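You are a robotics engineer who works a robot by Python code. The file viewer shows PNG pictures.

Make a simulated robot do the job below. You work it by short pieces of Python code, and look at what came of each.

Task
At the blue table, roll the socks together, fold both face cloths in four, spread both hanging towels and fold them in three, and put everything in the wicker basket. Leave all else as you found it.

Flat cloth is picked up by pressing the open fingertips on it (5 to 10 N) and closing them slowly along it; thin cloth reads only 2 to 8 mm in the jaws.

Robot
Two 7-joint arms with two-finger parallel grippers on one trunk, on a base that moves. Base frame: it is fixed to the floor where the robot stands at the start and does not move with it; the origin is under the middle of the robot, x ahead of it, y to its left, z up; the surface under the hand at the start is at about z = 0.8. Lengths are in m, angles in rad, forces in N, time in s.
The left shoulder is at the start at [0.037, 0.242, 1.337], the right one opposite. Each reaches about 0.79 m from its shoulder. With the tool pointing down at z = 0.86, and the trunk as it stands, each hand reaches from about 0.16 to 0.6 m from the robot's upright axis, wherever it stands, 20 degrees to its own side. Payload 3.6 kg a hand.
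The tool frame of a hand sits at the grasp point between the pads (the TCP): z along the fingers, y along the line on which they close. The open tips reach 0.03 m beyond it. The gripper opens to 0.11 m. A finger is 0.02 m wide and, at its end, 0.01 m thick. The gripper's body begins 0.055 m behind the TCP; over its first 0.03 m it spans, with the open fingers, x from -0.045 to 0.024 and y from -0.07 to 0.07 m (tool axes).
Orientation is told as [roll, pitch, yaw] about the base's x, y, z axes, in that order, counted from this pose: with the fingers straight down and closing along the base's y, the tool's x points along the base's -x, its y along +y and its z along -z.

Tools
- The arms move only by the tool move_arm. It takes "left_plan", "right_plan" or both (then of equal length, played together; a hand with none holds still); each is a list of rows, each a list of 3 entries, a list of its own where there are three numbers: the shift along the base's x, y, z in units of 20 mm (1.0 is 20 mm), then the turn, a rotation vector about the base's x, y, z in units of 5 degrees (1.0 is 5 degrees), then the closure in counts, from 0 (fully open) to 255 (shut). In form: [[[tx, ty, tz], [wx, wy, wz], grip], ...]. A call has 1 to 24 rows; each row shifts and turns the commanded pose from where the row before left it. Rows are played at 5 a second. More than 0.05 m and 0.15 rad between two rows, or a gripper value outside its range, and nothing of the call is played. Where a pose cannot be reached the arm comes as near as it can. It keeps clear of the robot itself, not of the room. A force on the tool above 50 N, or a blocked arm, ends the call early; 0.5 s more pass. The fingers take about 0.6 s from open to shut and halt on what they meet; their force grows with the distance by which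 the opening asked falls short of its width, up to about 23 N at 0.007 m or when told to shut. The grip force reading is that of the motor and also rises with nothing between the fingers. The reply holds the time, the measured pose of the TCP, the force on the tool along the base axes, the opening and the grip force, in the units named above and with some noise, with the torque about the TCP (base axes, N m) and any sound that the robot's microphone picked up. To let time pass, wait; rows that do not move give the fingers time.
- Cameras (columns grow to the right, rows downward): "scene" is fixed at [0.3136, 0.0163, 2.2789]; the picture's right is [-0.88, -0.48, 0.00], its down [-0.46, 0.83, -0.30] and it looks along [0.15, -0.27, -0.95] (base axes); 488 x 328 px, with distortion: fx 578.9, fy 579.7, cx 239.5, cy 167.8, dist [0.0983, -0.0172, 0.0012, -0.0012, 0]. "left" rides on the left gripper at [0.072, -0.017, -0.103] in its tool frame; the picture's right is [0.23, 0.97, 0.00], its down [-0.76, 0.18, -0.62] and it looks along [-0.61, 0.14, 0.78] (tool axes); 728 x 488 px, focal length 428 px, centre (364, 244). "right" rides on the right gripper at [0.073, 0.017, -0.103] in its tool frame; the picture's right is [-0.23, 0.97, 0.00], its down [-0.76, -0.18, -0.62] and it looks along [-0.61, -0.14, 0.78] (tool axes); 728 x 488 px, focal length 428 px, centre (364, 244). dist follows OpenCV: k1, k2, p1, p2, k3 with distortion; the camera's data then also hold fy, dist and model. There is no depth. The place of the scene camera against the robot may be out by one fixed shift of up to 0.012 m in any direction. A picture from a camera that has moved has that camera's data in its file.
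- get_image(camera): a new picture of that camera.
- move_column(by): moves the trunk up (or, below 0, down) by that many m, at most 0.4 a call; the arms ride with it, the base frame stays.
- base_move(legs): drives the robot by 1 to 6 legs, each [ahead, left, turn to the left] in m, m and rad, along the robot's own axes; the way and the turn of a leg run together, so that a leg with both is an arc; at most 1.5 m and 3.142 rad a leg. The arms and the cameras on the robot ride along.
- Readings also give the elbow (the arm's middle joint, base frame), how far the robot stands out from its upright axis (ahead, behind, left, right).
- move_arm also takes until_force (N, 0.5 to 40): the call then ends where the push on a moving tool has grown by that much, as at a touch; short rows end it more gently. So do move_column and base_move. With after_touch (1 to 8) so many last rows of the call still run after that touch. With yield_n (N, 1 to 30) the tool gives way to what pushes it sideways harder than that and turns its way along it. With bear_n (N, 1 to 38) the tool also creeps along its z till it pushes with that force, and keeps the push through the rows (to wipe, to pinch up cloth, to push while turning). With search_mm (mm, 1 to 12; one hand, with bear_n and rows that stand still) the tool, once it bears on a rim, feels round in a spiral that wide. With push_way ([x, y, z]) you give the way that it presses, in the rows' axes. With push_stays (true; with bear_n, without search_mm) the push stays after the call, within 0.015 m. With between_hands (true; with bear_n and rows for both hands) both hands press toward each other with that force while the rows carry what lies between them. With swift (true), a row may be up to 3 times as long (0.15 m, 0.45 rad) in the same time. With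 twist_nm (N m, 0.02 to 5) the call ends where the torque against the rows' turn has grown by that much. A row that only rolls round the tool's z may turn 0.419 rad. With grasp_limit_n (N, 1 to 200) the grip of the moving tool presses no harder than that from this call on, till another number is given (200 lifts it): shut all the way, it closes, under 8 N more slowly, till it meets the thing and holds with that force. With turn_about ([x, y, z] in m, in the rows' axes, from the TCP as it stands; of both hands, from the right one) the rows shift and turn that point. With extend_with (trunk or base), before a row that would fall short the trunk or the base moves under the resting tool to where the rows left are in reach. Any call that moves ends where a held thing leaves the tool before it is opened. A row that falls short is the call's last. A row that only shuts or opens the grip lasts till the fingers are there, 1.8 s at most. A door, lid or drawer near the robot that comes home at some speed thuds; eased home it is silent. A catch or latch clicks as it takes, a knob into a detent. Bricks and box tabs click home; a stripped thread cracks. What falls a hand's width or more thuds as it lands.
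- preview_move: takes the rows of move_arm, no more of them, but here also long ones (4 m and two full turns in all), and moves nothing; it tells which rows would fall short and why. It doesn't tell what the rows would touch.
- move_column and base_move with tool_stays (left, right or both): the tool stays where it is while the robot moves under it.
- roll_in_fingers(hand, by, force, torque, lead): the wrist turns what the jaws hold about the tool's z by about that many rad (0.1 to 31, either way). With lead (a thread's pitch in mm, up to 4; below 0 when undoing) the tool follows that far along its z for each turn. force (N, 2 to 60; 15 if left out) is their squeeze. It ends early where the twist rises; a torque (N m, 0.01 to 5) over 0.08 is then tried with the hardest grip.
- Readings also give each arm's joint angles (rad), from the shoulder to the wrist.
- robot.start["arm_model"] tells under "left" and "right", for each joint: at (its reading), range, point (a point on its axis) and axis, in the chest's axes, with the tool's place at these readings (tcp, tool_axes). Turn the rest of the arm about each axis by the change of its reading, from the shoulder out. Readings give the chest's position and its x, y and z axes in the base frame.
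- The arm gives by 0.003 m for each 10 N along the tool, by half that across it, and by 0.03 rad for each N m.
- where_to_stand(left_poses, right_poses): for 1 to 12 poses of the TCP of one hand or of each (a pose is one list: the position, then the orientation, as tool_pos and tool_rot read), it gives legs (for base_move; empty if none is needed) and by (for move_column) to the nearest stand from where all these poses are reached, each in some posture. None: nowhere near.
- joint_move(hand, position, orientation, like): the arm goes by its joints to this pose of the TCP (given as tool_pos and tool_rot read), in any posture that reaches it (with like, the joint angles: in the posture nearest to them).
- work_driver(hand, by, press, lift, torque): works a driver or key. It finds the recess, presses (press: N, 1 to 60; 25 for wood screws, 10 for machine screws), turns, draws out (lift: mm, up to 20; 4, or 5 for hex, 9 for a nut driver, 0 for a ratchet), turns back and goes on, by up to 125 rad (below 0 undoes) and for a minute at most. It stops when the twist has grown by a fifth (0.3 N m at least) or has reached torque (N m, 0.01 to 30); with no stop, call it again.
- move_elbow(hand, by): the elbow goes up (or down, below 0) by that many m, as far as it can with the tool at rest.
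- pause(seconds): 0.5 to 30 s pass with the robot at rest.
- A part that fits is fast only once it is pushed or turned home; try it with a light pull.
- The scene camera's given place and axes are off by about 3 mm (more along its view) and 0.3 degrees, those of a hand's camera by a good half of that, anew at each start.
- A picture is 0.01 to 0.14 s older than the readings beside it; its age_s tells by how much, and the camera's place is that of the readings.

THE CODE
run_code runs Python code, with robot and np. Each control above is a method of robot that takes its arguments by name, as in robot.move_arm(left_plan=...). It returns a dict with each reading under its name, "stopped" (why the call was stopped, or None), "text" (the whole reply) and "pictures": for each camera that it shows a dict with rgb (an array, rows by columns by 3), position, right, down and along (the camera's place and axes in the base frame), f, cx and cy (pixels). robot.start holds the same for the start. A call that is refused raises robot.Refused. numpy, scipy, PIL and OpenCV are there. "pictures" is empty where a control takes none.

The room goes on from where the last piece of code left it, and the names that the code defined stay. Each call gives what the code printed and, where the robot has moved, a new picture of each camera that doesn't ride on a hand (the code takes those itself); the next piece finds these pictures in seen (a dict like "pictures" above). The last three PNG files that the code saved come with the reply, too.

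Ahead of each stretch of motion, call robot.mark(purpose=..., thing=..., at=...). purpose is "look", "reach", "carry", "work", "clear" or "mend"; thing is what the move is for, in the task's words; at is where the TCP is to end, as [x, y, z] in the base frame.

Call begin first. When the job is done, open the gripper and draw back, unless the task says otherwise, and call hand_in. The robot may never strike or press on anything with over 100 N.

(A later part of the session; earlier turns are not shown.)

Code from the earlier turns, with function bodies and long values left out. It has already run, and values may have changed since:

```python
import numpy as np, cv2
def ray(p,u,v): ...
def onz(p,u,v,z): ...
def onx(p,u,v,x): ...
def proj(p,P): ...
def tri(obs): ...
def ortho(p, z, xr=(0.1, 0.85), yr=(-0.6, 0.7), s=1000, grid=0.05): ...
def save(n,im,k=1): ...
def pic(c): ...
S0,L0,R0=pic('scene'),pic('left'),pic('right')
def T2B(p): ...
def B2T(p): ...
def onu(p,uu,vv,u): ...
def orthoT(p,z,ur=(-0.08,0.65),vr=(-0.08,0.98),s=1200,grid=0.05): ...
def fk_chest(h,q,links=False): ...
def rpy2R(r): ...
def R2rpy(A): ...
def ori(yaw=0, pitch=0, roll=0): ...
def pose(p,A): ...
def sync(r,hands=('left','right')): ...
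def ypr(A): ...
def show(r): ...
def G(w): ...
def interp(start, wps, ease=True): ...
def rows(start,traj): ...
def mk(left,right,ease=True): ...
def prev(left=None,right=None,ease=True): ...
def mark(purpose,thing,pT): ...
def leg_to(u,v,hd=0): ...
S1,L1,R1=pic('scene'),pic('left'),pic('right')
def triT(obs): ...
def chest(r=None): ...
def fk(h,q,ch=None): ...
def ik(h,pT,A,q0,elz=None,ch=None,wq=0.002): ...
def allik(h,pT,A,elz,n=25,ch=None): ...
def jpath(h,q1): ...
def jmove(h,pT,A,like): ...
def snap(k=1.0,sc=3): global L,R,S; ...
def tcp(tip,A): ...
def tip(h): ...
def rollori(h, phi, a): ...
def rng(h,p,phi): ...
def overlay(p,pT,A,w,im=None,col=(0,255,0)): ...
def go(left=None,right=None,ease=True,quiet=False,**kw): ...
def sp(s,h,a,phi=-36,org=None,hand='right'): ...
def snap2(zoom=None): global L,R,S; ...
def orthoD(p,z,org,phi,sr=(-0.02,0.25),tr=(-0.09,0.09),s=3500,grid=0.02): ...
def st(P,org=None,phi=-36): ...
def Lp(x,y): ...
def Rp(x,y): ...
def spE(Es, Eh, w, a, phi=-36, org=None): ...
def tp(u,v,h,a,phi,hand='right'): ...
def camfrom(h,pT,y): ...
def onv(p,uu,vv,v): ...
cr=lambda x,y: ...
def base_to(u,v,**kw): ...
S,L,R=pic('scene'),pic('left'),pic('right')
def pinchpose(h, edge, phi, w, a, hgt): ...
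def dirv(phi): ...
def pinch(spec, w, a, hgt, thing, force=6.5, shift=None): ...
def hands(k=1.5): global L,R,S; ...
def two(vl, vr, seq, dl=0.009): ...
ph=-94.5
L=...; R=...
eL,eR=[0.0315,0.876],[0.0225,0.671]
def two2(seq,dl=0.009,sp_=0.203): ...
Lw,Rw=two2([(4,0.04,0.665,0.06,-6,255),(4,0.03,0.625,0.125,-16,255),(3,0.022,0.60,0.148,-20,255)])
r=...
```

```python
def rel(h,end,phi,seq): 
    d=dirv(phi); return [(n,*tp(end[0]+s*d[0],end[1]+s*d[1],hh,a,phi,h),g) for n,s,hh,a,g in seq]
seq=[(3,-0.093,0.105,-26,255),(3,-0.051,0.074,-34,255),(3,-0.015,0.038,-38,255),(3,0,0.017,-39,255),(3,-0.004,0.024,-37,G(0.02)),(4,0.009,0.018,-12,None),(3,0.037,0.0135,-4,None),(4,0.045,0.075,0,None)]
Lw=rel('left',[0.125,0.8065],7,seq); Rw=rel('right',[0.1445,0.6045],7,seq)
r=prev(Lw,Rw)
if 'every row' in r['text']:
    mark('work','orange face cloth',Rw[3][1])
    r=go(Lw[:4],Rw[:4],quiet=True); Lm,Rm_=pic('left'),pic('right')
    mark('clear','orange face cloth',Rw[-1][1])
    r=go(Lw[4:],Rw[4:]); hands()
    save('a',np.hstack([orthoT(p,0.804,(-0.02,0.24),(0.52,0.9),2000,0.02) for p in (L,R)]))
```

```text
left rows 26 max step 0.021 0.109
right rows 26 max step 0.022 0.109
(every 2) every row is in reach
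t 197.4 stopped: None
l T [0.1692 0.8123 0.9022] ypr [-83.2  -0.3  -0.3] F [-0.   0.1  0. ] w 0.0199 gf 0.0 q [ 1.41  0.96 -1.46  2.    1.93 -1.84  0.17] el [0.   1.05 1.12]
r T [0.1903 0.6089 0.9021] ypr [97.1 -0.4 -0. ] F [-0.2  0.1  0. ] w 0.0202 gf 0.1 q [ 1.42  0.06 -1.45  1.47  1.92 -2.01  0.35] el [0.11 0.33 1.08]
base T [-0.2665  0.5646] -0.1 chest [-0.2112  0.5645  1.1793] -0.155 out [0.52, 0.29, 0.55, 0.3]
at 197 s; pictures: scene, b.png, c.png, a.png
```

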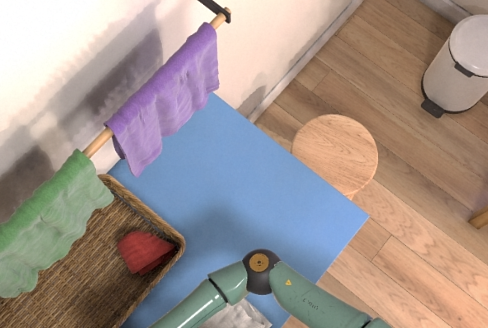

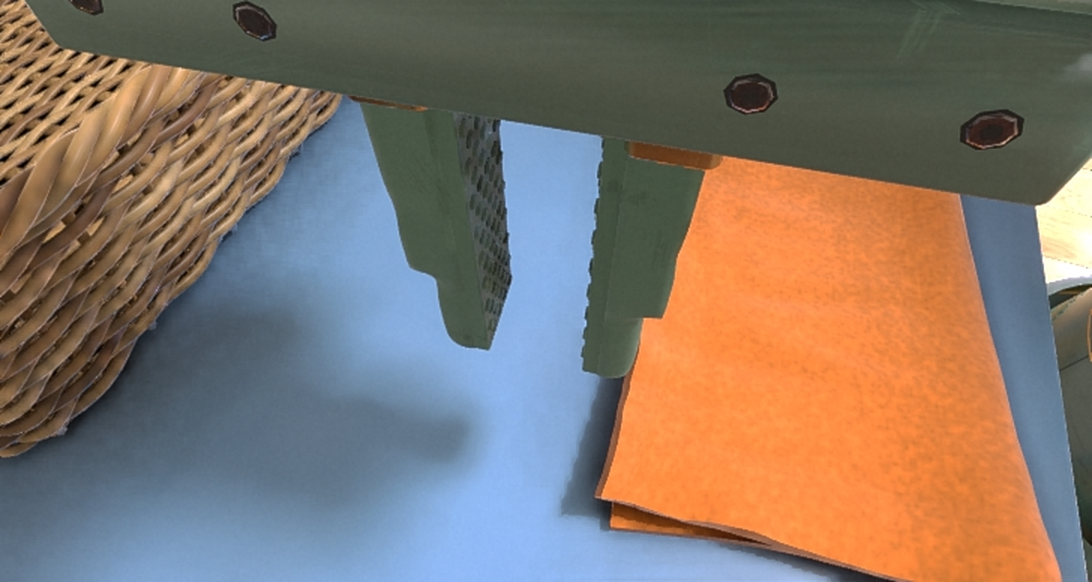

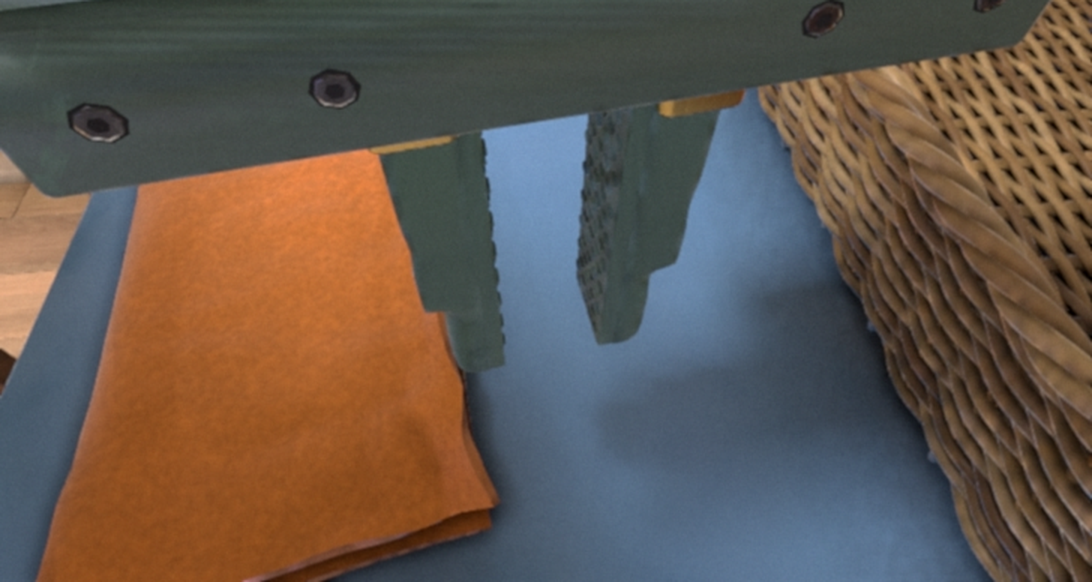

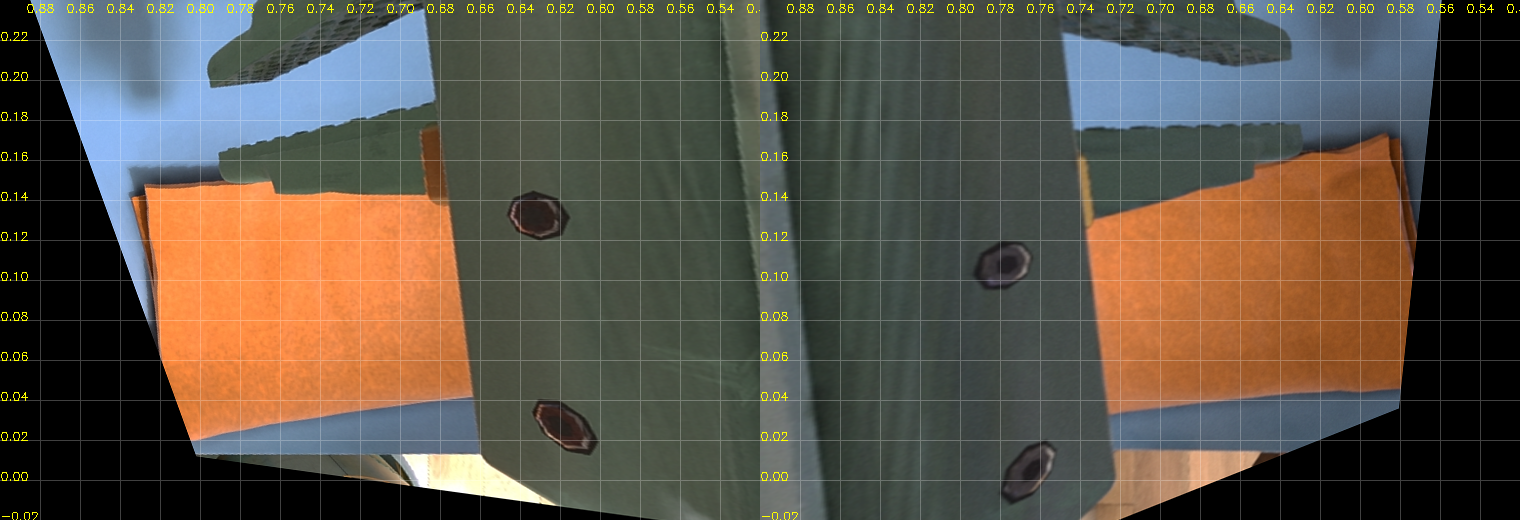

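```python
ph=97; e2=[0.113,0.574]
Rw=[(6,*tp(0.22,0.47,0.16,30,2),G(0.04)),(11,*tp(0.31,0.36,0.24,100,0),G(0.055))]
Lw=[(4,*tp(0.16,0.79,0.085,0,22,'left'),G(0.03)),(9,*tp(0.12,0.62,0.075,4,82,'left'),G(0.033)),(4,*pinchpose('left',e2,ph,0.033,6,0.04))]
Lf=rel('left',[0.083,0.806],ph,[(3,-0.185,0.05,-2,255),(4,-0.118,0.088,-20,255),(3,-0.06,0.075,-36,255),(3,-0.016,0.042,-45,255),(2,0,0.021,-47,255)])
r=prev(Lw+Lf,Rw)
c5=camfrom('left',[0.1527,0.5948,0.8339],[-90,-0.4,-39.5]); cc=lambda x,y:(727-x/1.5,487-(100+y/1.5))
for px in ((900,240),(920,383),(850,185),(960,385),(830,470)): print(px,B2T(onz(c5,*cc(*px),0)).round(2))
if 'every row' in r['text']:
    mark('reach','orange face cloth',Lw[-1][1])
    r=go(Lw,Rw); hands()
    save('a',orthoT(L,0.804,(0.0,0.24),(0.48,0.72),3000,0.02))
    save('b',overlay(L,*pinchpose('left',e2,ph,0.033,6,0.003)[:2],0.033)[::-1,::-1][100:].copy(),1.5)
    save('c',np.rot90(R['rgb']).copy(),1.5)
```

```text
left rows 32 max step 0.024 0.117
right rows 32 max step 0.037 0.111
(every 2) every row is in reach
(900, 240) [-1.86 -1.08  0.  ]
(920, 383) [-1.87 -0.48  0.  ]
(850, 185) [-1.52 -1.11  0.  ]
(960, 385) [-2.18 -0.62  0.  ]
(830, 470) [-1.32  0.02  0.  ]
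t 201.3 stopped: None
l T [0.1112 0.5837 0.8671] ypr [ 7.1 -0.1  5.7] F [-0.2 -0.1  0.1] w 0.0311 gf 0.0 q [ 1.6   0.21 -1.83  1.85  1.92 -1.72  2.32] el [0.11 0.85 1.13]
r T [0.2799 0.3597 1.033 ] ypr [ 89.9  -0.1 -99.8] F [-0.9 -0.2  0.4] w 0.0552 gf 0.1 q [ 1.23  0.91 -1.64  2.16 -0.25 -1.63  0.73] el [-0.    0.1   1.07]
base T [-0.2665  0.5646] -0.1 chest [-0.2114  0.5641  1.1791] -0.155 out [0.58, 0.29, 0.34, 0.53]
at 201 s; pictures: scene, a.png, b.png, c.png
```

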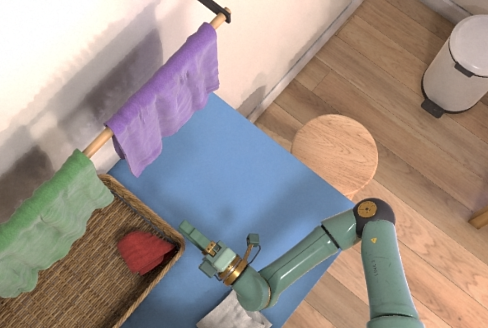

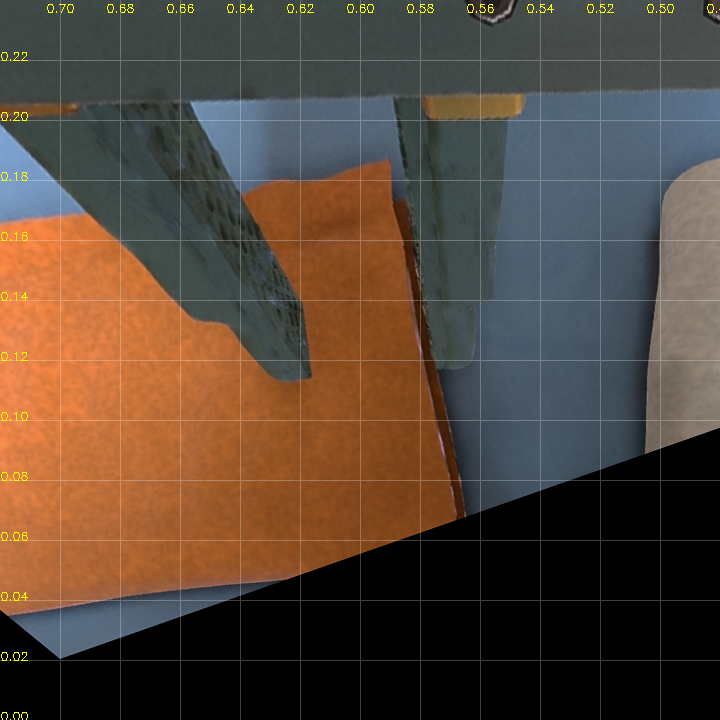

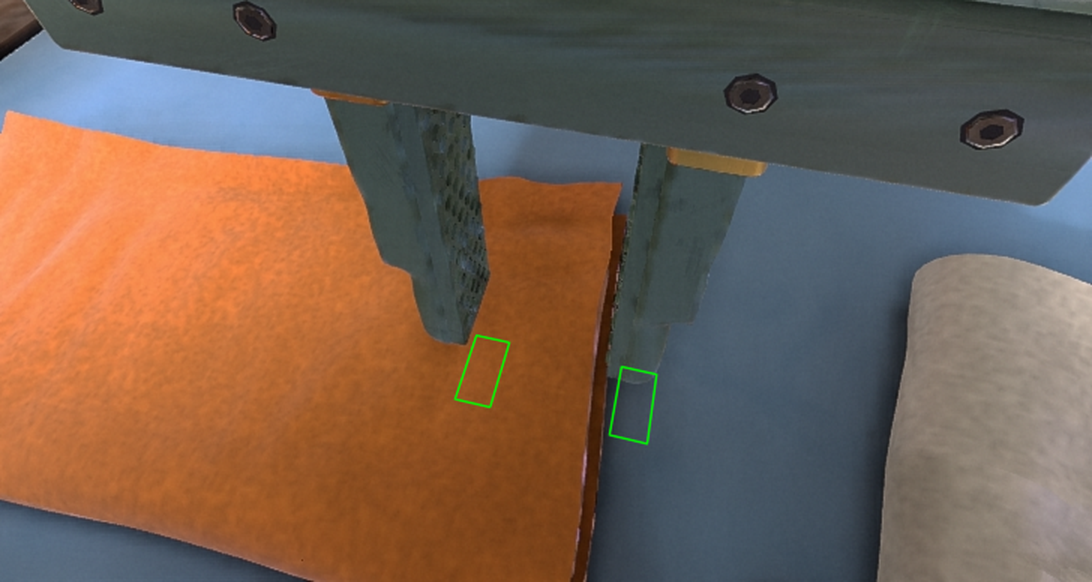

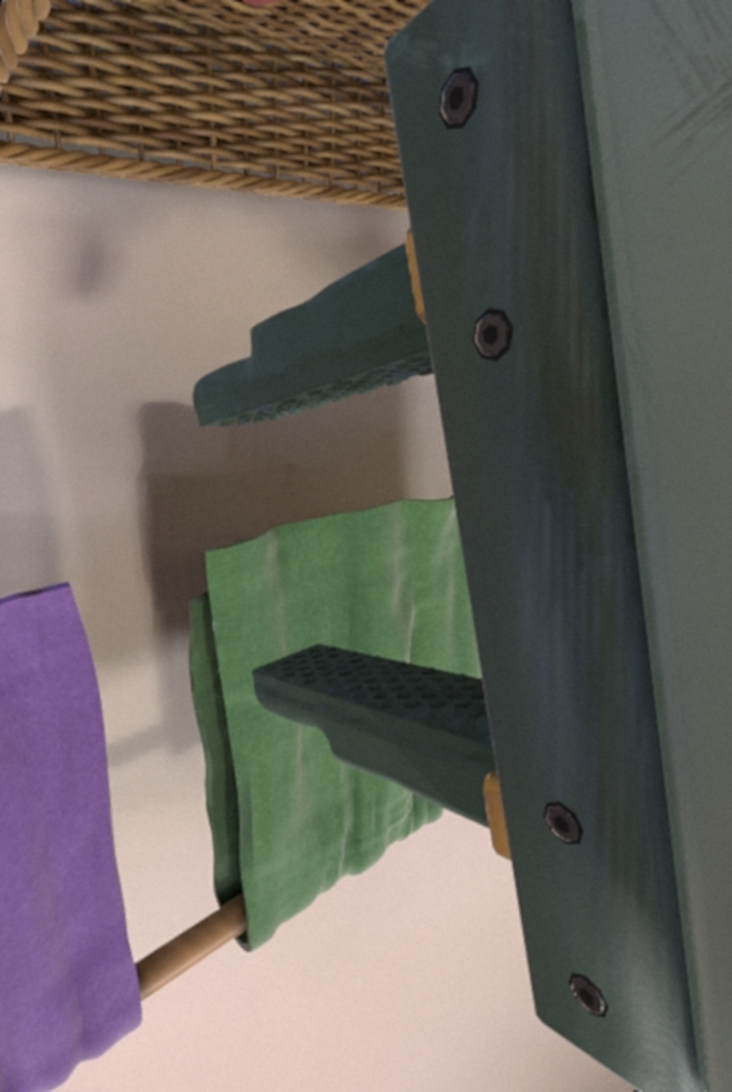

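```python
R4=R; S4=S
e2=[0.112,0.5745]
r=pinch({'left':(e2,ph+1)},0.033,6,0.006,'orange face cloth')
Lf=rel('left',[0.082,0.808],ph,[(3,-0.187,0.05,-2,255),(4,-0.12,0.088,-20,255),(3,-0.062,0.075,-36,255),(3,-0.017,0.042,-45,255),(2,0,0.022,-47,255)])
mark('work','orange face cloth',Lf[-1][1])
r=go(left=Lf); hands()
save('a',orthoT(L,0.808,(0.0,0.24),(0.66,0.9),3000,0.02))
```

```text
t 205.3 stopped: None
l T [0.1079 0.5979 0.8338] ypr [ 7.9 -0.1  5.7] F [ 0.3 -2.1  6.1] w 0.0073 gf 8.4 q [ 1.52  0.25 -1.85  1.85  1.82 -1.69  2.31] el [0.11 0.86 1.1 ]
r T [0.2797 0.3596 1.0331] ypr [ 89.9  -0.1 -99.8] F [-1.4 -0.1  0.1] w 0.0552 gf 0.0 q [ 1.23  0.91 -1.63  2.16 -0.25 -1.63  0.72] el [-0.    0.1   1.07]
base T [-0.2665  0.5646] -0.1 chest [-0.2113  0.564   1.1785] -0.155 out [0.58, 0.29, 0.35, 0.53]
t 208.9 stopped: None
l T [0.0788 0.8308 0.8385] ypr [  7.3   0.2 -46.9] F [ 0.  -0.6  0.2] w 0.007 gf 7.8 q [ 1.    1.42 -1.52  2.04  2.31 -0.7   0.3 ] el [-0.14  1.11  1.13]
r T [0.2799 0.3599 1.0331] ypr [ 89.9  -0.2 -99.7] F [-1.2  0.1  0. ] w 0.0552 gf 0.1 q [ 1.23  0.91 -1.63  2.16 -0.25 -1.63  0.72] el [-0.    0.1   1.07]
base T [-0.2665  0.5646] -0.1 chest [-0.2112  0.5643  1.1785] -0.155 out [0.58, 0.29, 0.61, 0.53]
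at 209 s; pictures: scene, b.png, c.png, a.png
```

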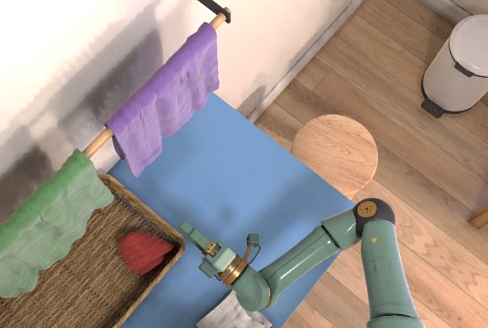

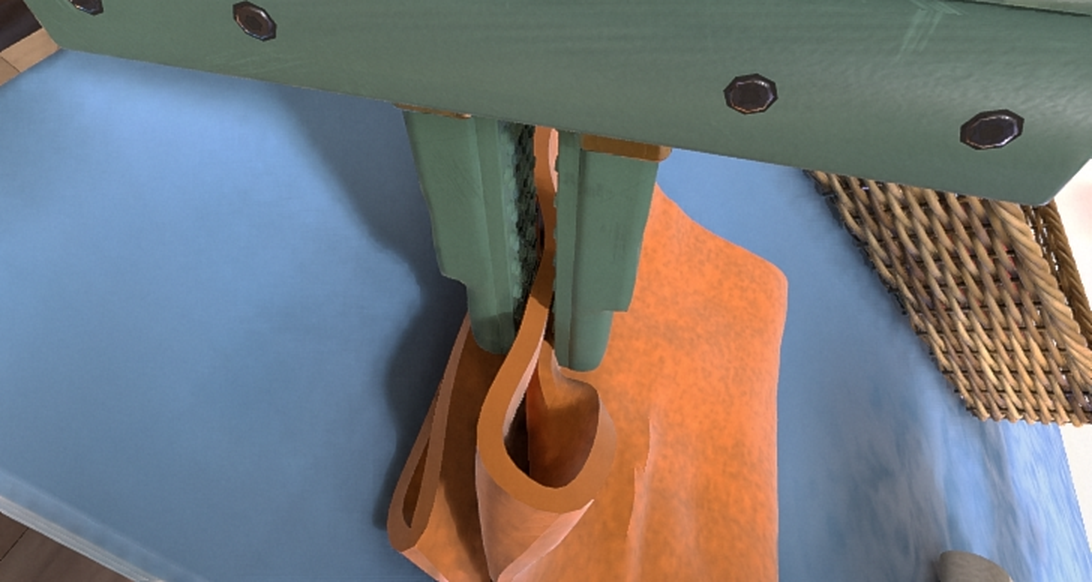

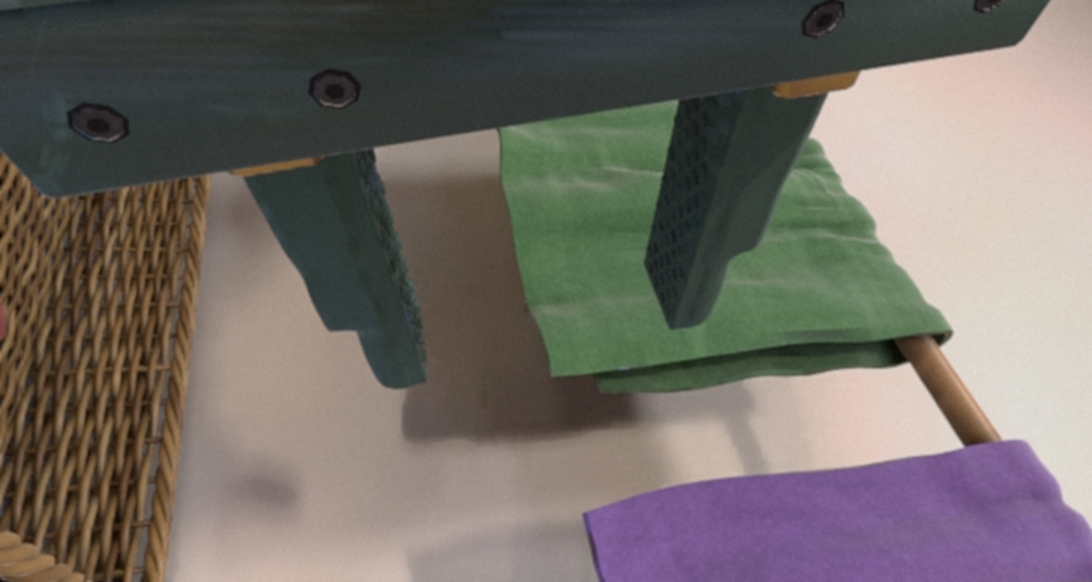

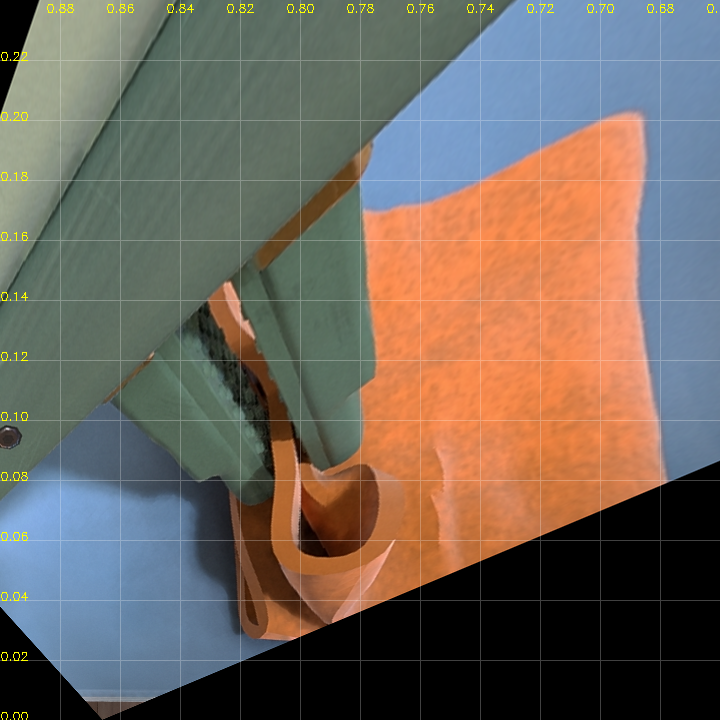

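```python
Lf=rel('left',[0.082,0.808],ph,[(3,-0.006,0.03,-44,G(0.026)),(4,0.004,0.021,-12,None)])
mark('work','orange face cloth',Lf[-1][1])
r=go(left=Lf); hands()
```

```text
t 210.8 stopped: None
l T [0.081  0.8181 0.8484] ypr [  7.1  -0.2 -11.9] F [-0.3 -0.1 -0.1] w 0.026 gf 0.1 q [ 1.25  1.22 -1.58  2.26  1.61 -1.34  1.57] el [-0.08  1.09  1.12]
r T [0.2797 0.3602 1.0333] ypr [ 89.9  -0.2 -99.8] F [-0.9  0.   0.1] w 0.0552 gf 0.0 q [ 1.23  0.91 -1.63  2.16 -0.25 -1.63  0.72] el [-0.    0.1   1.07]
base T [-0.2665  0.5646] -0.1 chest [-0.2114  0.5647  1.1785] -0.155 out [0.58, 0.29, 0.59, 0.53]
at 211 s; pictures: scene, b.png, c.png
```

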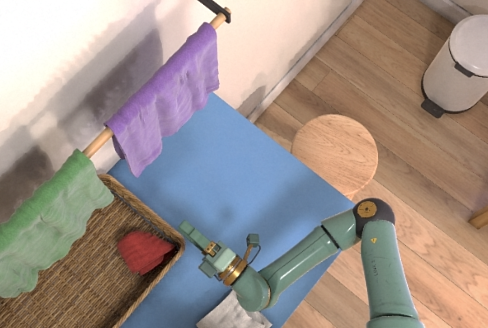

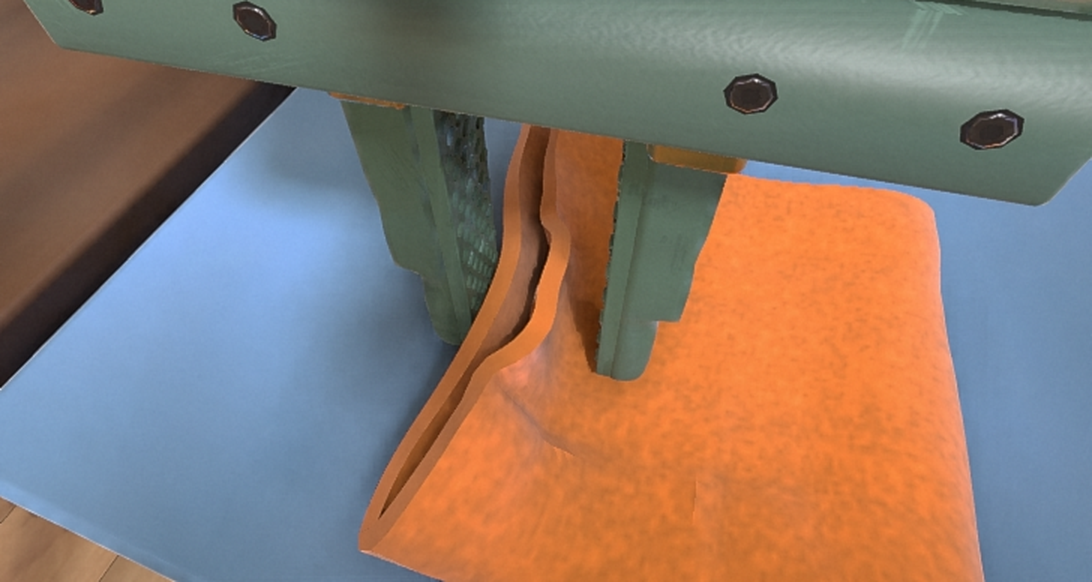

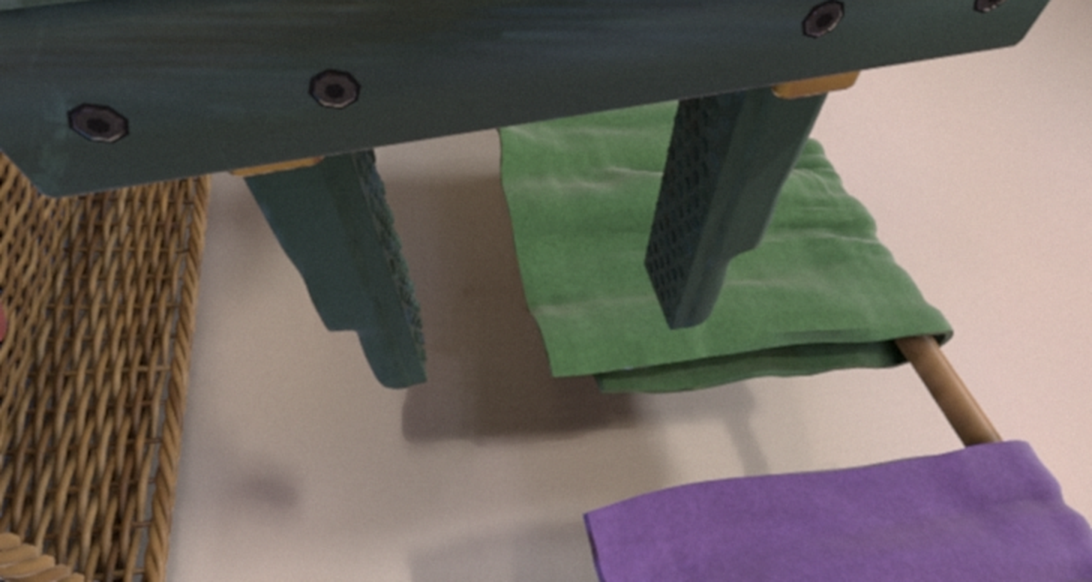

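```python
Lf=rel('left',[0.082,0.808],ph,[(3,0.038,0.019,-5,None),(3,0.046,0.07,-2,None)])+[(5,*tp(0.10,0.80,0.15,8,62,'left'),G(0.04))]
mark('clear','orange face cloth',Lf[-1][1])
r=go(left=Lf); hands()
save('a',orthoT(L,0.81,(0.0,0.24),(0.64,0.88),3000,0.02))
```

```text
t 213.3 stopped: None
l T [0.0988 0.7961 0.9777] ypr [-28.1  -0.4   8.1] F [-0.2 -0.2 -0.1] w 0.04 gf 0.1 q [ 1.71  0.98 -1.58  2.37  2.15 -2.06  1.58] el [0.   1.05 1.17]
r T [0.28   0.3598 1.033 ] ypr [ 89.9  -0.2 -99.7] F [-1.4  0.1  0.2] w 0.0552 gf 0.2 q [ 1.23  0.91 -1.63  2.16 -0.25 -1.63  0.72] el [-0.    0.1   1.07]
base T [-0.2665  0.5646] -0.1 chest [-0.2111  0.5643  1.1778] -0.156 out [0.58, 0.29, 0.55, 0.53]
at 213 s; pictures: scene, b.png, c.png, a.png
```

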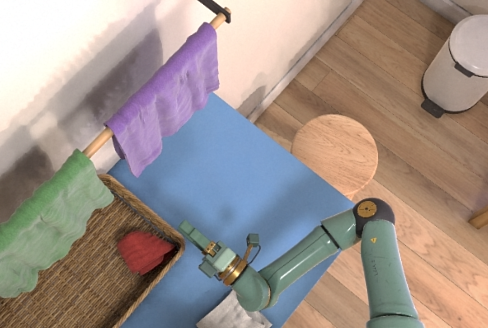

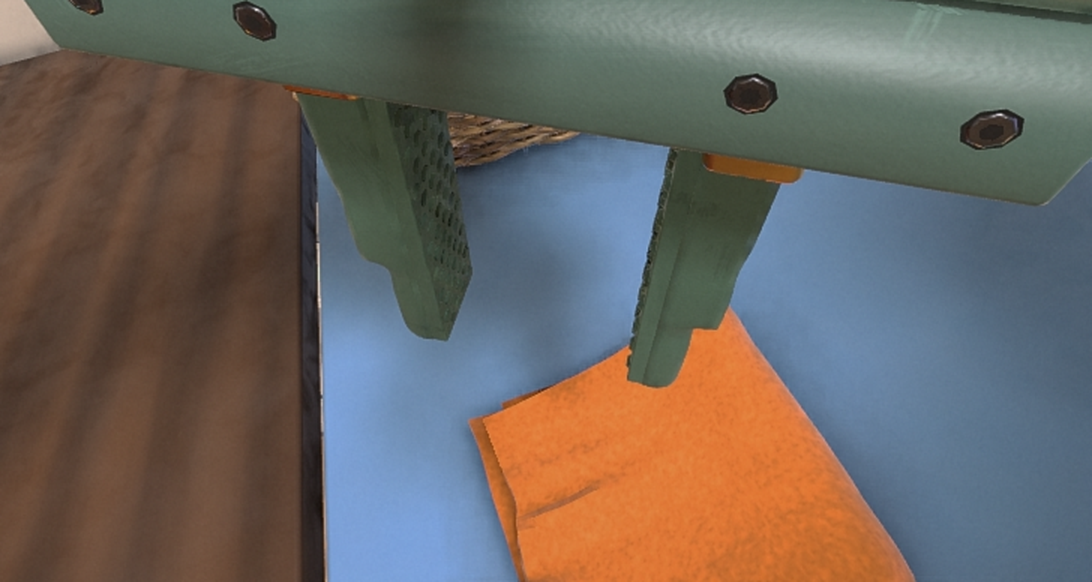

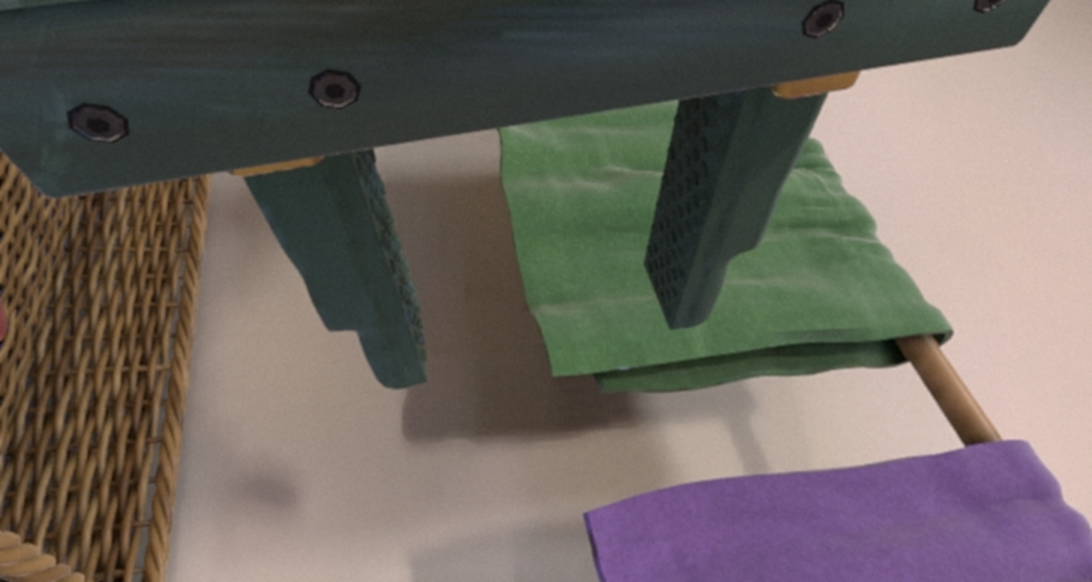

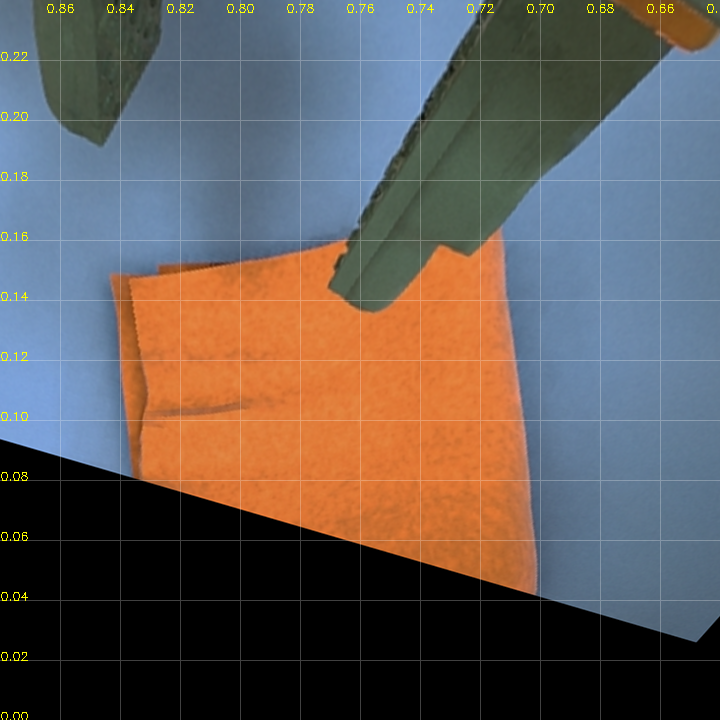

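```python
Lw=[(8,*tp(0.2,0.77,0.19,45,15,'left'),G(0.05)),(9,*tp(0.32,0.745,0.24,100,0,'left'),G(0.055))]
r=prev(Lw)
mark('reach','green towel',Lw[-1][1])
r=go(left=Lw)
S,L,R=pic('scene'),pic('left'),pic('right'); L4=L
save('b',np.rot90(L['rgb'],1).copy(),1.5); save('c',np.rot90(R['rgb'],3).copy(),1.5)
```

```text
left rows 17 max step 0.017 0.129
(every 1) every row is in reach
t 217.1 stopped: None
l T [0.2907 0.7446 1.0322] ypr [-90.    0.2 100.1] F [ 0.4 -2.1 -1.1] w 0.0549 gf 0.1 q [ 1.49  0.77 -1.93  2.1  -0.07 -1.82  0.94] el [0.04 1.   1.11]
r T [0.2801 0.3599 1.0329] ypr [ 89.9  -0.2 -99.7] F [-1.1  0.4  0.1] w 0.0552 gf 0.1 q [ 1.23  0.91 -1.63  2.16 -0.25 -1.63  0.73] el [-0.    0.1   1.07]
base T [-0.2665  0.5646] -0.1 chest [-0.2112  0.5643  1.1791] -0.155 out [0.59, 0.29, 0.51, 0.53]
at 217 s; pictures: scene, b.png, c.png
```

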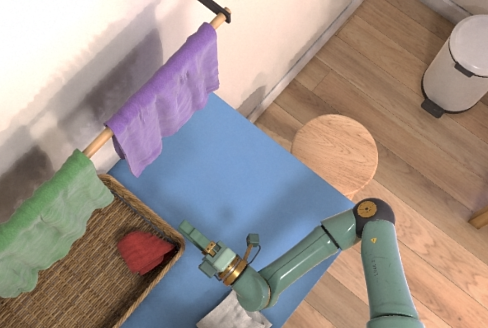

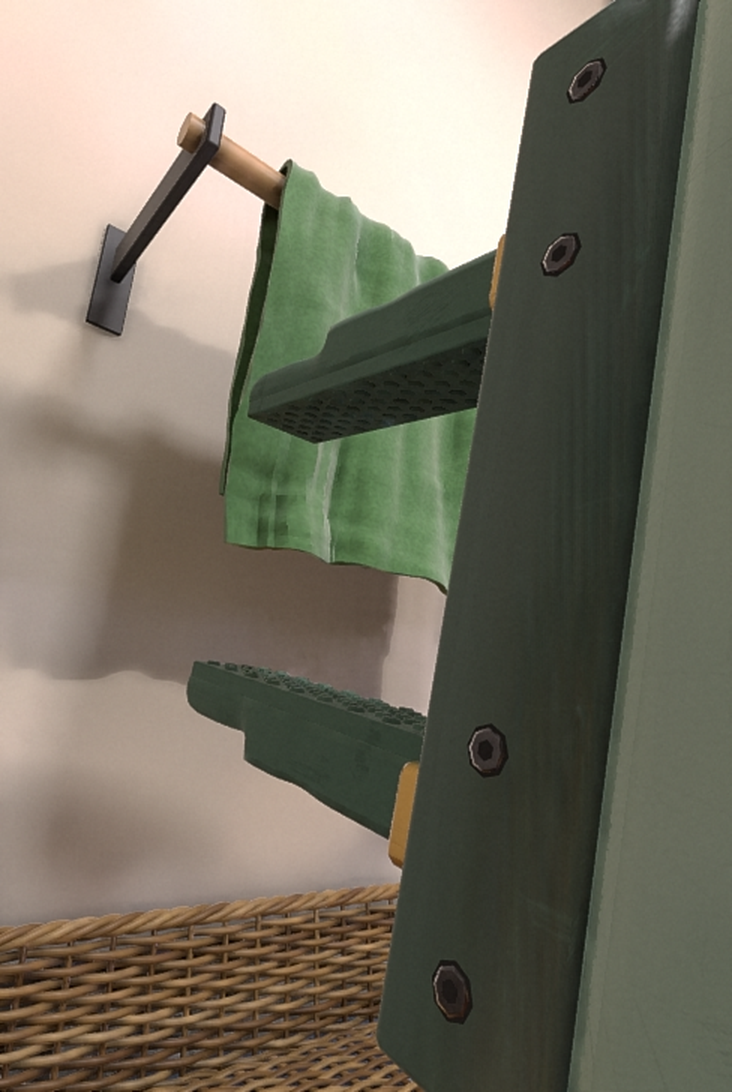

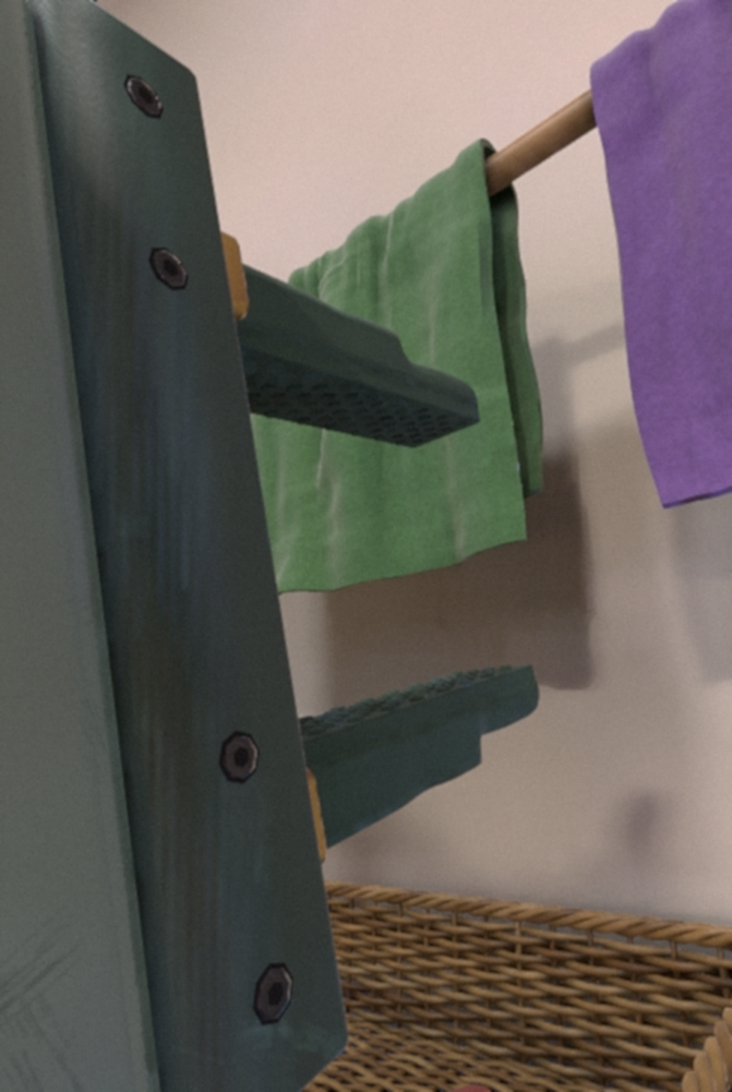

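```python
Lq=lambda p,x,y,k=1.5:(p,727-y/k,x/k)
Rq=lambda p,x,y,k=1.5:(p,y/k,487-x/k)
print('front right',triT([Rq(R,526,540),(S,343/3,598/3),(L1,474,253),(L0,220,200)]),triT([Rq(R,526,540),(S,343/3,598/3)]))
print('back right',triT([Rq(R,541,491),(L1,470,281)]))
print('top right',triT([Rq(R,487,141),(S,236/3,450/3)]))
print('rail',triT([Rq(R,540,143),(S,290/3,430/3)]))
print('purple FL',triT([Rq(R,664,507),(S,413/3,530/3),(L1,433,240)]))
for px in ((397,260),(405,267),(400,262)): print('front left',triT([Lq(L,226,544),(L0,*px)]))
for u in (0.42,0.435,0.45,0.465): print(u,onu(*Lq(L,226,544),u),onu(*Lq(L,290,160),u),onu(*Lq(L,220,493),u+0.02))
im=L0['rgb'].copy()
for u in (0.41,0.43,0.45,0.47):
    P=T2B(onu(*Lq(L,226,544),u)); x,y=proj(L0,P); print(u,x,y)
save('a',L0['rgb'][225:315,330:450],10)
save('b',S['rgb'][180:328,0:140],7)
for u in (0.41,0.43,0.45,0.47): print(u,proj(S,T2B(onu(*Lq(L,226,544),u))),proj(L1,T2B(onu(*Lq(L,226,544),u))))
save('c',L1['rgb'][250:350,590:700],10)
```

```text
front right (array([0.4499, 0.411 , 1.0785]), array([0.0027, 0.0056, 0.0018, 0.0057])) (array([0.4458, 0.4093, 1.0746]), array([0.0011, 0.0011]))
back right (array([0.4787, 0.4119, 1.1076]), array([0.0007, 0.0007]))
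top right (array([0.4688, 0.4035, 1.3229]), array([0.0039, 0.0039]))
rail (array([0.4658, 0.3723, 1.2958]), array([0.0045, 0.0045]))
purple FL (array([0.4426, 0.346 , 1.0749]), array([0.0022, 0.0044, 0.0034]))
front left (array([0.4601, 0.6774, 1.0729]), array([0.0078, 0.0078]))
front left (array([0.4596, 0.6848, 1.0763]), array([0.0001, 0.0001]))
front left (array([0.4593, 0.6802, 1.0738]), array([0.0053, 0.0053]))
0.42 [0.42   0.7045 1.0646] [0.42   0.698  1.2636] [0.44   0.7007 1.0925]
0.435 [0.435  0.6971 1.0691] [0.435  0.6902 1.2811] [0.455  0.6937 1.0982]
0.45 [0.45   0.6896 1.0735] [0.45   0.6824 1.2987] [0.47   0.6866 1.104 ]
0.465 [0.465  0.6822 1.078 ] [0.465  0.6745 1.3163] [0.485  0.6796 1.1098]
0.41 435.50693271225333 242.49863604270226
0.43 423.12481608834395 252.4859376174771
0.45 410.9055566820039 262.3418800559347
0.47 398.8459624873289 272.0690380007284
0.41 [ 22.5305 324.157 ] [666.6889 261.4811]
0.43 [ 18.2183 313.3528] [654.4242 272.5758]
0.45 [ 13.897  302.5758] [642.3876 283.4642]
0.47 [  9.5659 291.8238] [630.5728 294.1519]
at 217 s; pictures: a.png, b.png, c.png
```

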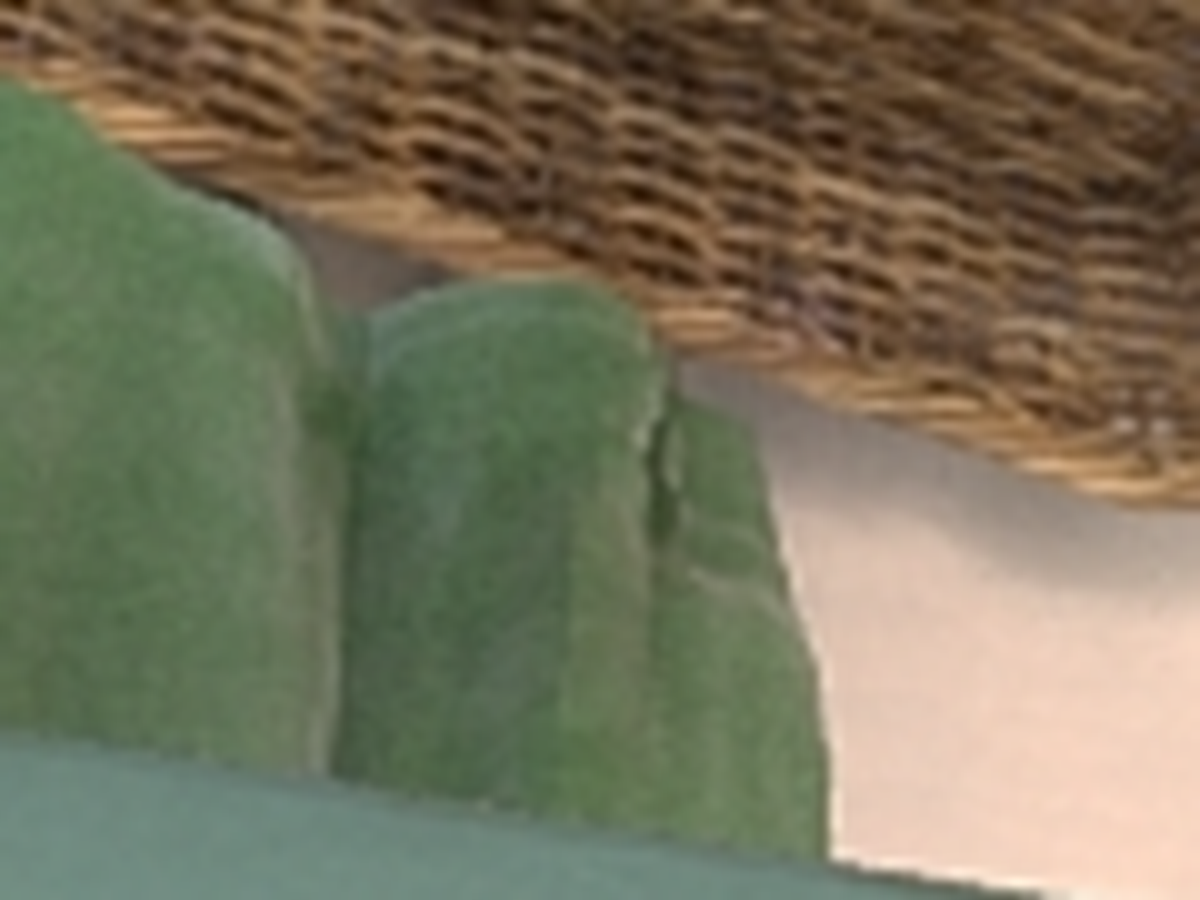

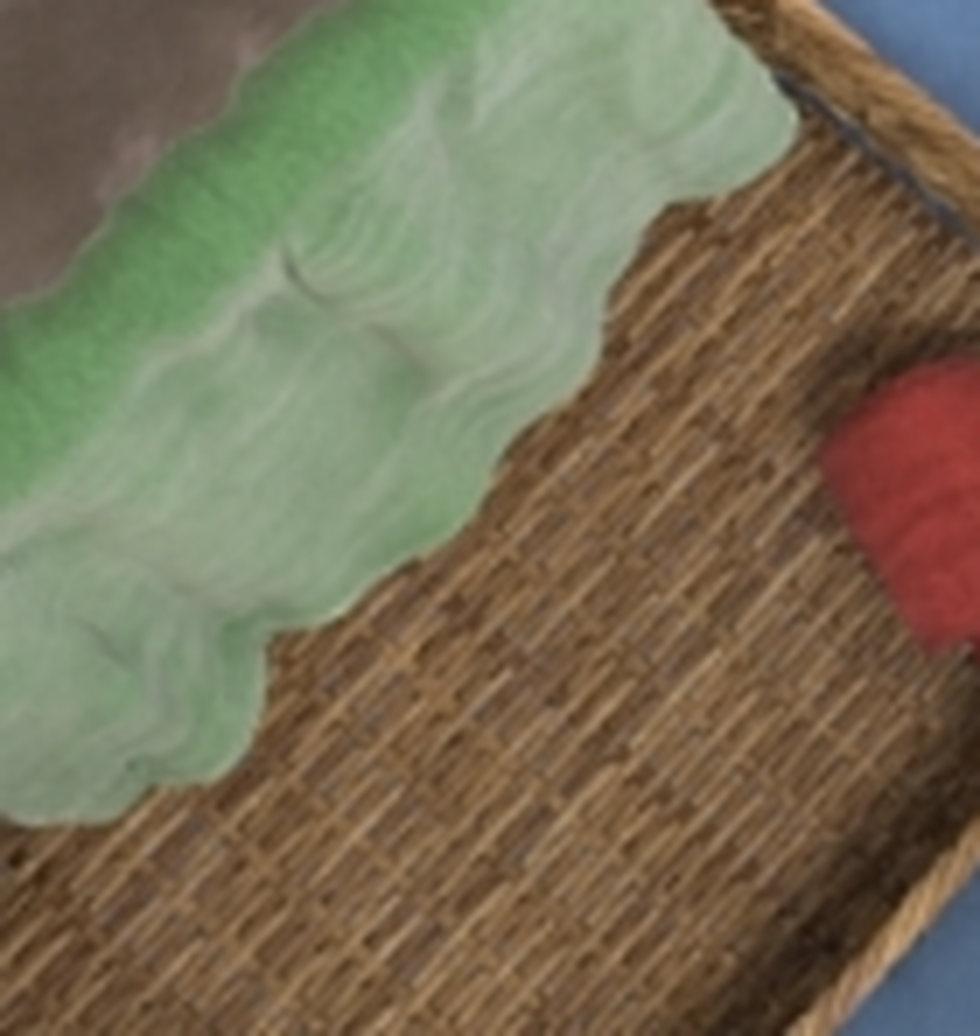

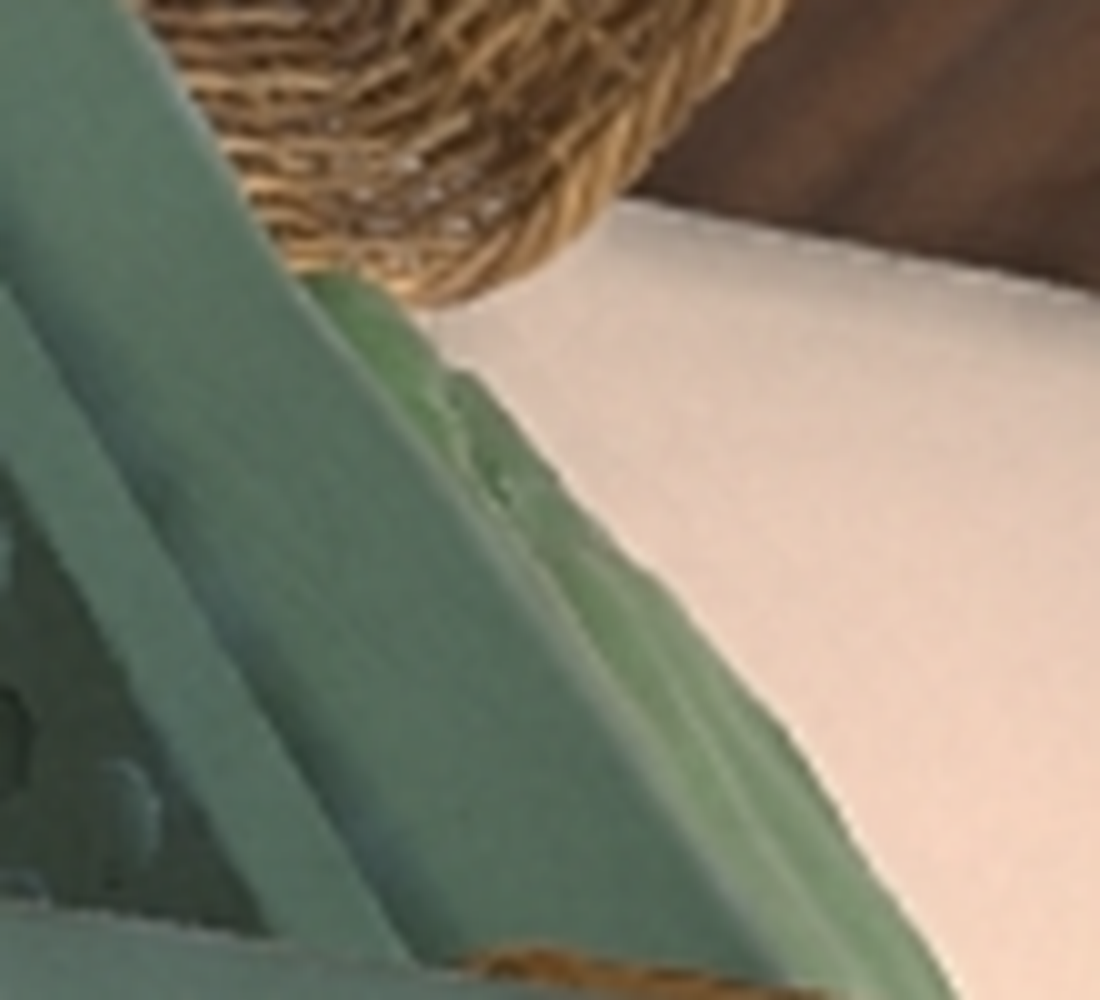

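```python
def hemE(h,Eu,v,Ez,w,a=122):
    n=np.array([np.cos(np.radians(a)),np.sin(np.radians(a))]); c=np.array([Eu,Ez])+n*w/2
    A=rollori(h,0,a); return tcp([c[0],v,c[1]],A),A,G(w)
vL,vR=0.662,0.433; uL,uR=0.454,0.448
Lw=[(6,*hemE('left',uL-0.035,vL,1.05,0.055)),(3,*hemE('left',uL+0.014,vL,1.063,0.055))]
Rw=[(6,*hemE('right',uR-0.035,vR,1.05,0.055)),(3,*hemE('right',uR+0.014,vR,1.063,0.055))]
r=prev(Lw,Rw)
def side(k=1.5):
    global S,L,R
    S,L,R=pic('scene'),pic('left'),pic('right')
    save('b',np.hstack([np.rot90(L['rgb'],1)[:, :360],np.rot90(R['rgb'],3)[:,128:]]),k)
if 'every row' in r['text']:
    mark('reach','green towel',Rw[-1][1])
    r=go(Lw,Rw); side(); save('a',S['rgb'],3)
```

```text
left rows 9 max step 0.028 0.064
right rows 9 max step 0.027 0.064
(every 1) every row is in reach
t 219.5 stopped: None
l T [0.4286 0.6612 1.0697] ypr [-89.8  -0.  121.9] F [ 0.5 -2.2 -0.8] w 0.0549 gf 0.0 q [ 1.49  0.27 -1.9   1.23 -0.34 -1.66  1.18] el [0.1  0.86 1.1 ]
r T [0.4215 0.4326 1.0707] ypr [  89.8    0.1 -122. ] F [-1.   0.   0.1] w 0.0552 gf 0.1 q [ 1.33  0.42 -1.63  1.33 -0.61 -1.5   1.02] el [0.08 0.22 1.06]
base T [-0.2665  0.5646] -0.1 chest [-0.2111  0.5642  1.1787] -0.155 out [0.74, 0.29, 0.37, 0.41]
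at 219 s; pictures: scene, b.png, a.png
```

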